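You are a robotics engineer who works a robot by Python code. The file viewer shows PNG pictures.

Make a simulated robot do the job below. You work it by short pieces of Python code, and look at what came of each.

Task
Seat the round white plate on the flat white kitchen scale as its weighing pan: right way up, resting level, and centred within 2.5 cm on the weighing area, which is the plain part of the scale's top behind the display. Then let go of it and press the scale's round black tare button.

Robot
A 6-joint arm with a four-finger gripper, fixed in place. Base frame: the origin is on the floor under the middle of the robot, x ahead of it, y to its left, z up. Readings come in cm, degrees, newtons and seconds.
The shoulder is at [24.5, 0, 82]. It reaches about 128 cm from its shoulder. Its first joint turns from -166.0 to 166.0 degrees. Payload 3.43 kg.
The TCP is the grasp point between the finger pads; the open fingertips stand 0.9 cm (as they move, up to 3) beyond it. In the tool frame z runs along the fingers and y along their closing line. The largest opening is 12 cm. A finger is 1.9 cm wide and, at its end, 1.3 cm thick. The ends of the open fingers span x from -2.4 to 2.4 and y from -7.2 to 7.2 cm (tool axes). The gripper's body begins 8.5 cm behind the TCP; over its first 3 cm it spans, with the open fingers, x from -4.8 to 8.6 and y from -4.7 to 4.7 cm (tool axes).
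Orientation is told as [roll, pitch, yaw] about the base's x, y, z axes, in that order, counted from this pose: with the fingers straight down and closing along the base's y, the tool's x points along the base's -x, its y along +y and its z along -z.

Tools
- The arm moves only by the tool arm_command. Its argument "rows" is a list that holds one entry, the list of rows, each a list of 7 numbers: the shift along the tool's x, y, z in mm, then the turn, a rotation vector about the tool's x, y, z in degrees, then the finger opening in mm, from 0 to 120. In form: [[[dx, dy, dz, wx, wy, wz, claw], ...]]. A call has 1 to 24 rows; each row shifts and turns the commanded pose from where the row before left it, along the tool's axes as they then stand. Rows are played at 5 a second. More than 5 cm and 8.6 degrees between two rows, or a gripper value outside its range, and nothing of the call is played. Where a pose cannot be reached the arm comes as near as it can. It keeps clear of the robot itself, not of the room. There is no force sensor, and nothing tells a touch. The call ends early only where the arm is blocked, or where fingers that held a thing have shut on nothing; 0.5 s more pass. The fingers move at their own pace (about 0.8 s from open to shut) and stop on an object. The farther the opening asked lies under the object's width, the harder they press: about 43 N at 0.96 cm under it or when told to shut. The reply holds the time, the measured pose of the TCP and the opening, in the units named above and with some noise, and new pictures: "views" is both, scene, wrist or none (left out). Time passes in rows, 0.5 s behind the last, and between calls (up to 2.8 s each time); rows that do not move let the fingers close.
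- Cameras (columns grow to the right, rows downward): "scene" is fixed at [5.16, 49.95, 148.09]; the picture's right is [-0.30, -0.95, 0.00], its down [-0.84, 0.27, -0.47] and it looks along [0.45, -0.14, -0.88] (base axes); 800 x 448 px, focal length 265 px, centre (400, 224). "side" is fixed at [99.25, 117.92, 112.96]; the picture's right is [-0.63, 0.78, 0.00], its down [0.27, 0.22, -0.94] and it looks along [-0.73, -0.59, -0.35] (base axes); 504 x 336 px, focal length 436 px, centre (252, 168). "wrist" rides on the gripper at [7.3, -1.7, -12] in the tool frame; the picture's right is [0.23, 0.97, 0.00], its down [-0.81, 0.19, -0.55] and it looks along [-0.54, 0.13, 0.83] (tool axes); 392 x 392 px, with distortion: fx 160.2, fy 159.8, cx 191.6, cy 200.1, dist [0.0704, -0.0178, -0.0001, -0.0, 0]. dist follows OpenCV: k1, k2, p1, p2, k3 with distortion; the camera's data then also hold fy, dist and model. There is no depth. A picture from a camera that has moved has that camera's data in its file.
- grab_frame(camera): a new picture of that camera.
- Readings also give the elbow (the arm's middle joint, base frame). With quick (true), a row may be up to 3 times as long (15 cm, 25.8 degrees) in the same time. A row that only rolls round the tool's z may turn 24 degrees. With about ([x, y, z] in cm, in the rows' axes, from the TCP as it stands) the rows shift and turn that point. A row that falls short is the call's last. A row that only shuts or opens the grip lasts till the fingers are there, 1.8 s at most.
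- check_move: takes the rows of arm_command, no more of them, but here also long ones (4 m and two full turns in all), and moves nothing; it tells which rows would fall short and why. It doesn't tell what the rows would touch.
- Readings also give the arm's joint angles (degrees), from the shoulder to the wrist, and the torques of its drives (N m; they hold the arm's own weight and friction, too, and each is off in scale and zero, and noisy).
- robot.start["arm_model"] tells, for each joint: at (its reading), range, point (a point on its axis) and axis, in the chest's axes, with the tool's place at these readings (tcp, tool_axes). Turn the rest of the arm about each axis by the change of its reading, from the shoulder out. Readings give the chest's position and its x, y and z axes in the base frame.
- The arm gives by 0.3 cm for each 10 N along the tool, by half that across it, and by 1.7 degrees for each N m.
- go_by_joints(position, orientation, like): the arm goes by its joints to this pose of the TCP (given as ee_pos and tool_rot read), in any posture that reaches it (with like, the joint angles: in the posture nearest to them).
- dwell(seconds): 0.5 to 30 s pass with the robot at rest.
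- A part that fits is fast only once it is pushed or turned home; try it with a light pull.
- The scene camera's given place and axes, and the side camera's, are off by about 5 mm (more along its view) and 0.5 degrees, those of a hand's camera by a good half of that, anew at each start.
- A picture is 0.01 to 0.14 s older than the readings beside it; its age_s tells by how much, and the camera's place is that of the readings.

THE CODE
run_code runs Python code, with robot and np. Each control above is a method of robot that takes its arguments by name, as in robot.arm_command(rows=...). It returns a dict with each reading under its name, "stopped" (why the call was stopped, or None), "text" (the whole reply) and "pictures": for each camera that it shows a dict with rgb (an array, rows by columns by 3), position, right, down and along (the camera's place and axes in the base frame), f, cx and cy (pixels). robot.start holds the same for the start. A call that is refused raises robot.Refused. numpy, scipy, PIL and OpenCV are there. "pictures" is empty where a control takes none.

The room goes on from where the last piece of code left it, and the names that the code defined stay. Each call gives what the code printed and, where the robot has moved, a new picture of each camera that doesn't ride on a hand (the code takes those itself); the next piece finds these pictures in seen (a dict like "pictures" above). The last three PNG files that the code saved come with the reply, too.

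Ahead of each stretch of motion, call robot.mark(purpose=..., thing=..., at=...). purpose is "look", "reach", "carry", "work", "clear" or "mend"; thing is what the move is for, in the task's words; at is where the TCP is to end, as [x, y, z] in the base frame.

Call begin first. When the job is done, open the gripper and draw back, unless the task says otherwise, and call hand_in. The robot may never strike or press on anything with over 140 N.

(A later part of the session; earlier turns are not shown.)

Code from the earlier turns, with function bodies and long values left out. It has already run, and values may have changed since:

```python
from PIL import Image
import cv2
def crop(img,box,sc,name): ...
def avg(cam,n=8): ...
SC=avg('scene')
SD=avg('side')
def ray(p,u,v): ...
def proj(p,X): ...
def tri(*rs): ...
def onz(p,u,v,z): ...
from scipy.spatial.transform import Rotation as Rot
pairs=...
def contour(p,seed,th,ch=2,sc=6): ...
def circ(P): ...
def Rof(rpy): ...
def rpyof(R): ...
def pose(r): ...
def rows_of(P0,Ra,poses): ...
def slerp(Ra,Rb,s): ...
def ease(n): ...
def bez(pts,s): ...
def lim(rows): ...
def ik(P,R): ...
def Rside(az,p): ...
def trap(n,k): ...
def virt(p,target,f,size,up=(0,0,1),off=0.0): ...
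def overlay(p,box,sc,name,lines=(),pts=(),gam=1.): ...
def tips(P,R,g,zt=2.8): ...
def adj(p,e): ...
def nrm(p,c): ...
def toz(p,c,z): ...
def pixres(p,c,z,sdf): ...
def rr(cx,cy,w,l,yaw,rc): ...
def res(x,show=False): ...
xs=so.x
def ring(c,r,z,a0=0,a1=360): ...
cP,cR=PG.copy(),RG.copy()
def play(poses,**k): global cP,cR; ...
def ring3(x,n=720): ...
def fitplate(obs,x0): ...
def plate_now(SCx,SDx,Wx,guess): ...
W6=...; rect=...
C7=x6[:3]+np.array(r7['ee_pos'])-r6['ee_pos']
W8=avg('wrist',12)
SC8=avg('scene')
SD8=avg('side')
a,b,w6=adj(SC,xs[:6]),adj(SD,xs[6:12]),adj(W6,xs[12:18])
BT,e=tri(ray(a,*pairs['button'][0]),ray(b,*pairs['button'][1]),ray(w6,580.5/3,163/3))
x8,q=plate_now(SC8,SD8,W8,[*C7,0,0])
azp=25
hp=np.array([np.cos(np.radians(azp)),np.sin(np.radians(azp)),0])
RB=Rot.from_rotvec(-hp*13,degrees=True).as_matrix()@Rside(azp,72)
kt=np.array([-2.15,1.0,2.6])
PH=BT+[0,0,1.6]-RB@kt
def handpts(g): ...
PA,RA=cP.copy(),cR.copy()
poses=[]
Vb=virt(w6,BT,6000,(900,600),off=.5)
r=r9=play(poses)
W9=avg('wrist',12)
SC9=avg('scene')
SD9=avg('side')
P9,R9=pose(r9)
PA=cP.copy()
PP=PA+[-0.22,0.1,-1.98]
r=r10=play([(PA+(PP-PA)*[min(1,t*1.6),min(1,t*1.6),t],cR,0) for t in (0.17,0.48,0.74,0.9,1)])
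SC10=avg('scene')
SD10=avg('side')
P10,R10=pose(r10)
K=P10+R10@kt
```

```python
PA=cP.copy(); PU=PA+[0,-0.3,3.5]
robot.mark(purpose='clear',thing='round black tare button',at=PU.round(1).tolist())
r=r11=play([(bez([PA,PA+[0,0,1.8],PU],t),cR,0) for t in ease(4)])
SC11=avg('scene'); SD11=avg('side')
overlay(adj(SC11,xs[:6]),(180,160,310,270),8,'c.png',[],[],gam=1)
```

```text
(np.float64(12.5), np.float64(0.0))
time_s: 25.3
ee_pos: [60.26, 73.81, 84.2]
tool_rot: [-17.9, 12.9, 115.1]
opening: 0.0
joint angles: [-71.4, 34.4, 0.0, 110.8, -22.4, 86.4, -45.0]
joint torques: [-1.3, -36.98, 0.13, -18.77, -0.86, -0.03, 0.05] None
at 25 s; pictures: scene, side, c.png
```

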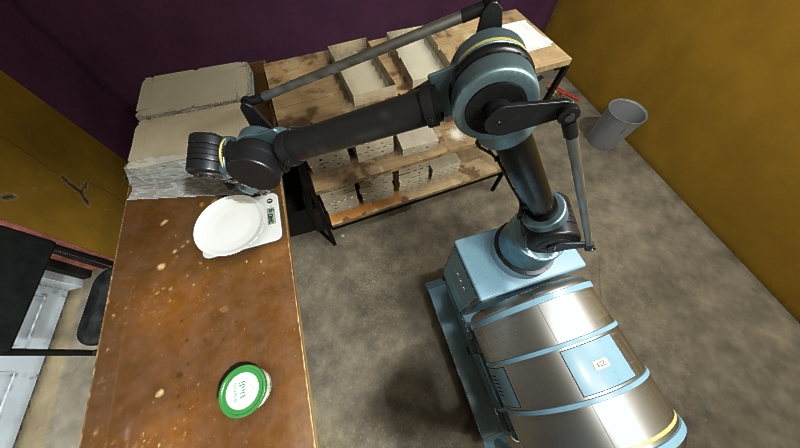

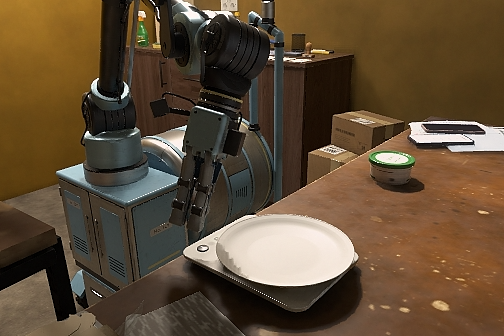

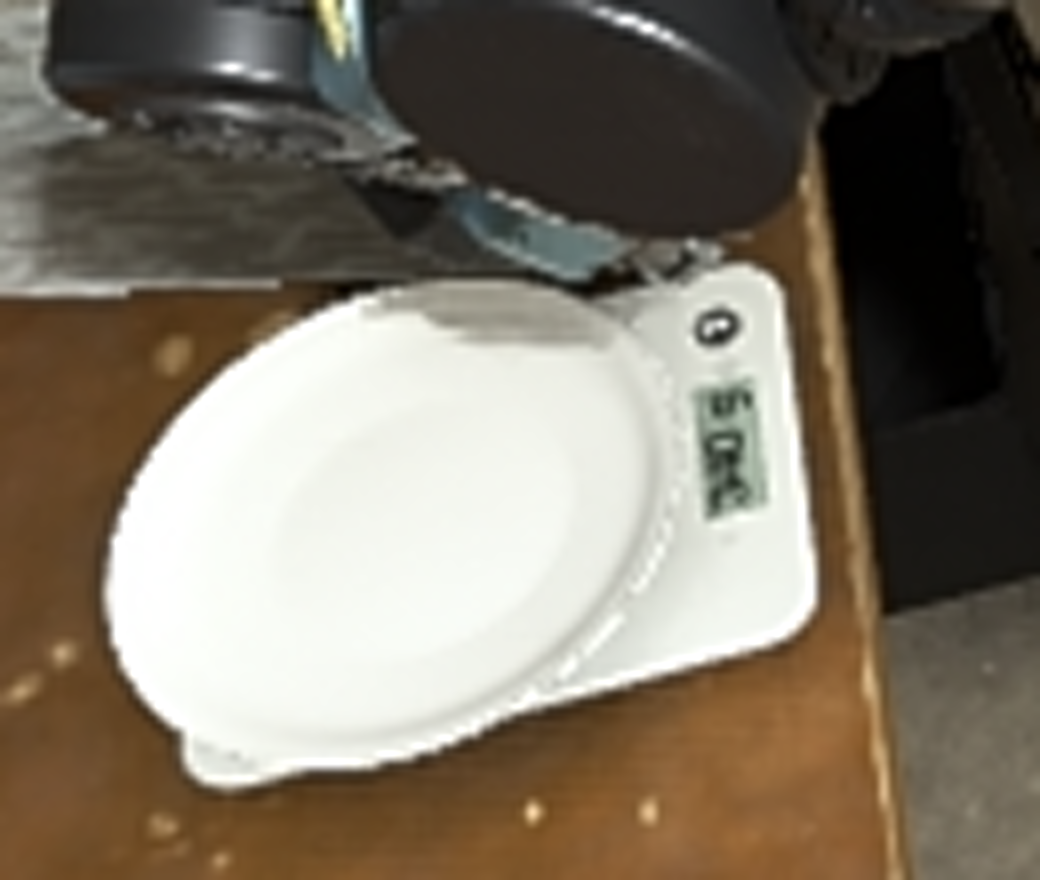

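```python
r=robot.dwell(seconds=1.5)
SC12=avg('scene')
overlay(adj(SC12,xs[:6]),(240,180,300,250),10,'c.png',[],[],gam=1)
ims=[cv2.resize(p['rgb'][230:264,180:222],None,fx=11,fy=11,interpolation=cv2.INTER_CUBIC) for p in (SD9,SD10,SD11)]
ims2=[cv2.resize(p['rgb'][192:209,259:280],None,fx=22,fy=22,interpolation=cv2.INTER_CUBIC) for p in (SC9,SC10,SC11)]
Image.fromarray((255*(np.vstack([np.hstack(ims),np.hstack(ims2)])/255)**.6).astype(np.uint8)).save('b.png')
```

```text
at 27 s; pictures: scene, side, c.png, b.png
```

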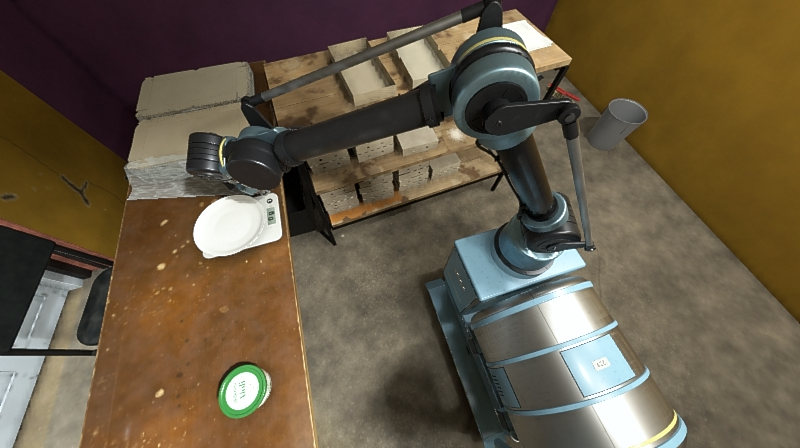

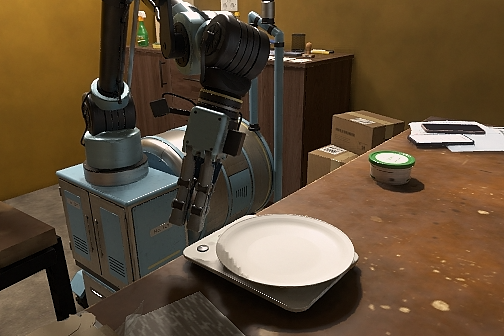

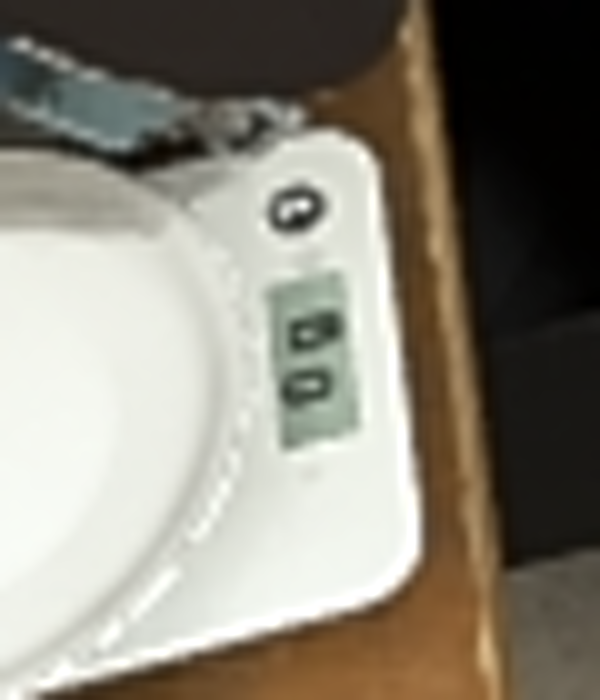

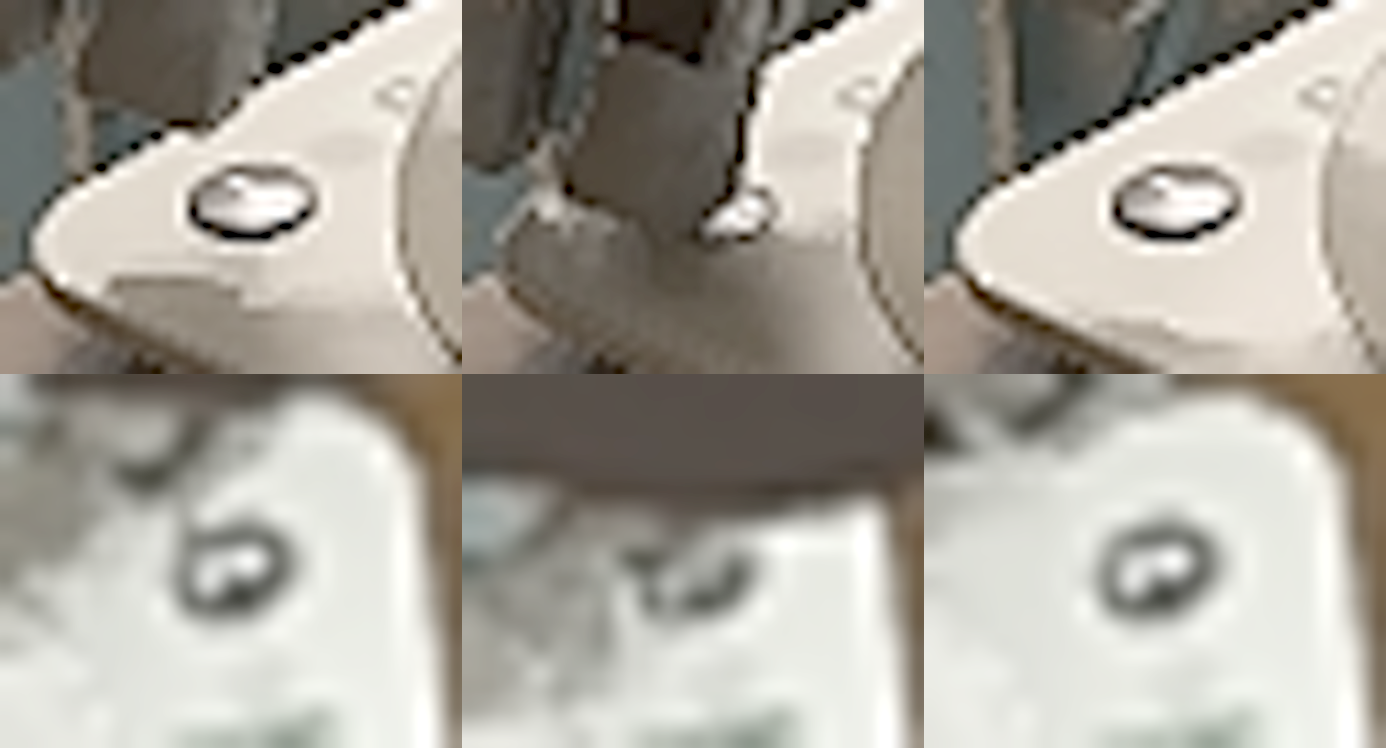

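```python
PA=cP.copy(); PE=PA+[-4,-11,13]
robot.mark(purpose='clear',thing='flat white kitchen scale',at=PE.round(1).tolist())
r=r13=play([(bez([PA,PA+[0,-2,8],PE],t),cR,float(np.clip((t-.1)/.75,0,1)*120)) for t in ease(9)])
W13=avg('wrist'); SC13=avg('scene'); SD13=avg('side')
a,b,w=adj(SC13,xs[:6]),adj(SD13,xs[6:12]),adj(W13,xs[12:18])
x13,q=fitplate([(a,contour(a,proj(a,C7)[0],170),.1),(b,contour(b,proj(b,C7)[0],150),.1)],x8)
mid=np.array([xs[22],(76.45+xs[23]+xs[25]/2)/2]); print(x13,q,'area centre',mid,'off',np.linalg.norm(x13[:2]-mid))
overlay(a,(180,175,300,275),8,'a.png',[ring3(x13)],[])
overlay(b,(170,140,430,330),4,'b.png',[ring3(x13),rect()],[])
crop(W13['rgb'],(0,0,392,392),2,'c.png')
```

```text
(np.float64(30.6), np.float64(0.0))
time_s: 28.9
ee_pos: [56.32, 62.88, 97.08]
tool_rot: [-18.1, 12.8, 115.2]
opening: 11.97
joint angles: [-71.7, 16.8, 0.0, 102.2, -22.4, 86.3, -44.7]
joint torques: [-0.16, -27.61, 0.21, -19.83, -0.85, 0.03, 0.06] None
[53.67 86.12 79.77 -0.12 -0.33] 0.583203732503888 area centre [54.02 85.61] off 0.6176989183319346
at 29 s; pictures: scene, side, a.png, b.png, c.png
```

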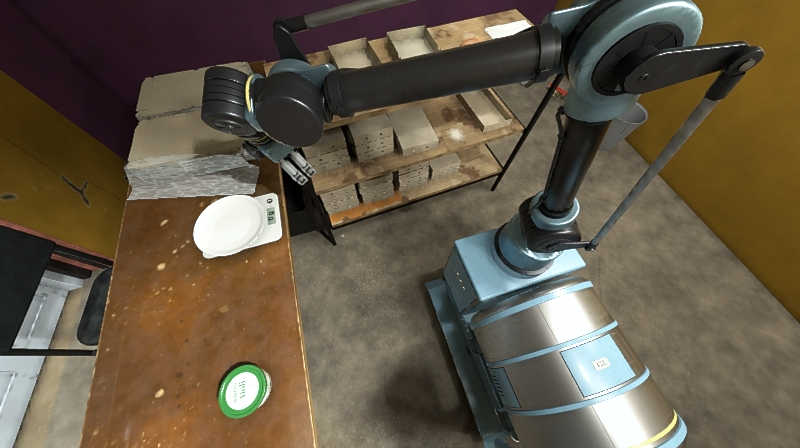

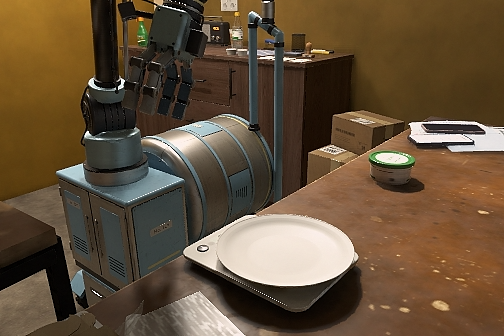

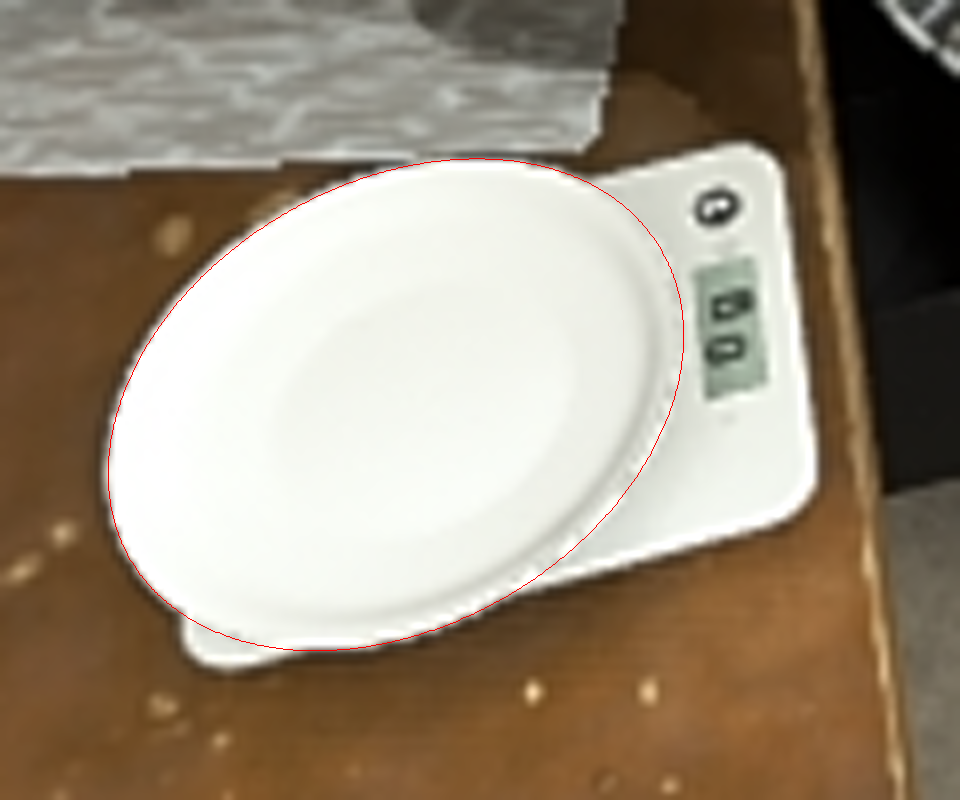

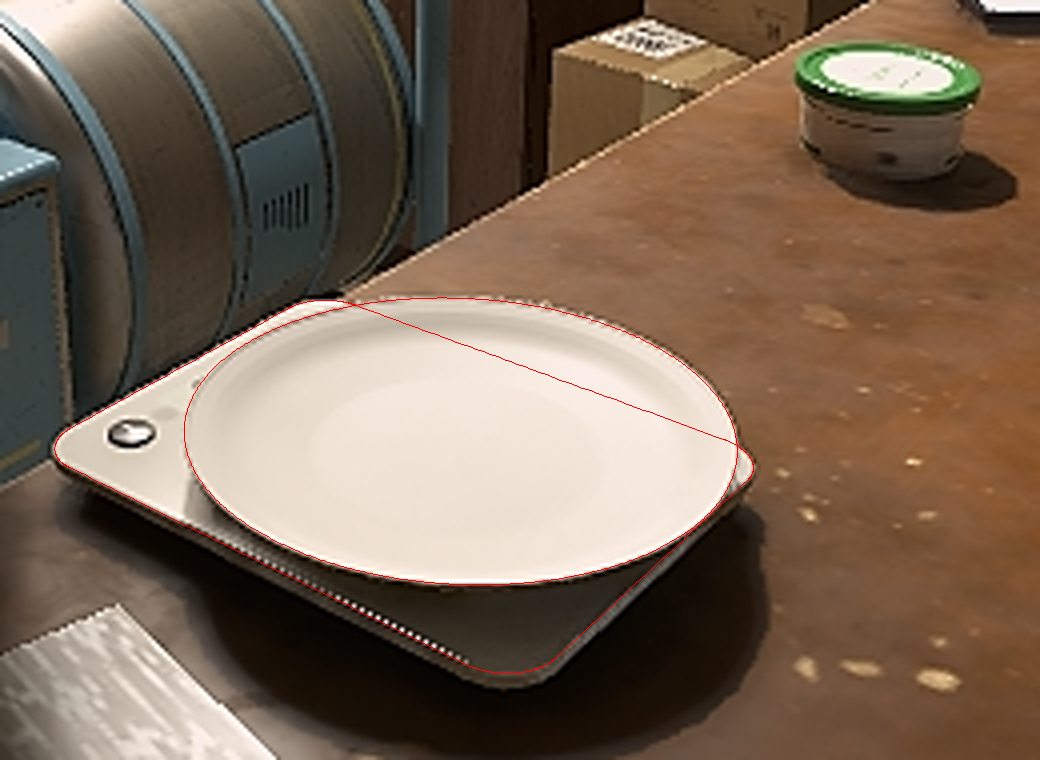

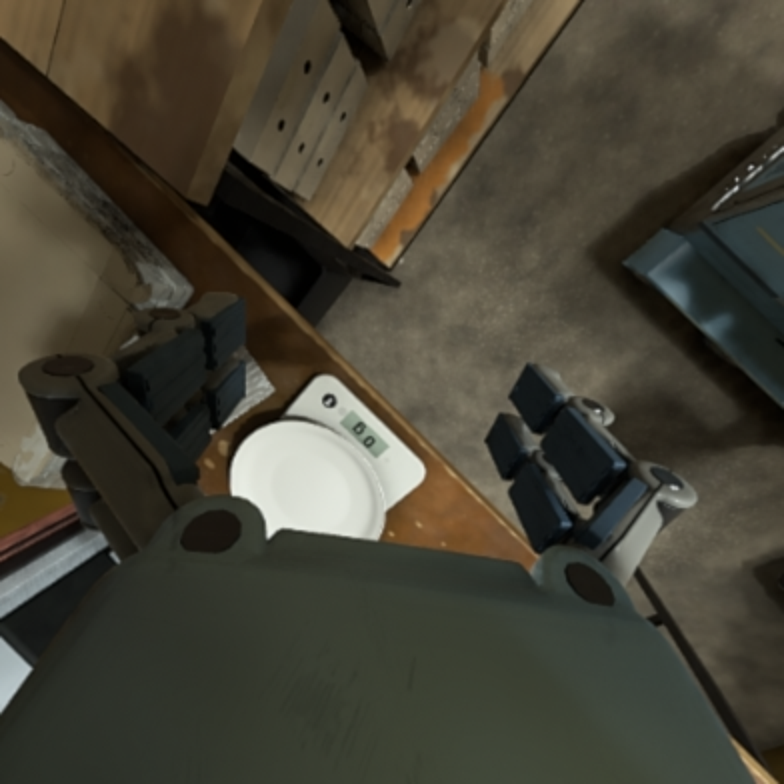

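Request:
hand_in()

```text
Handed in.
```

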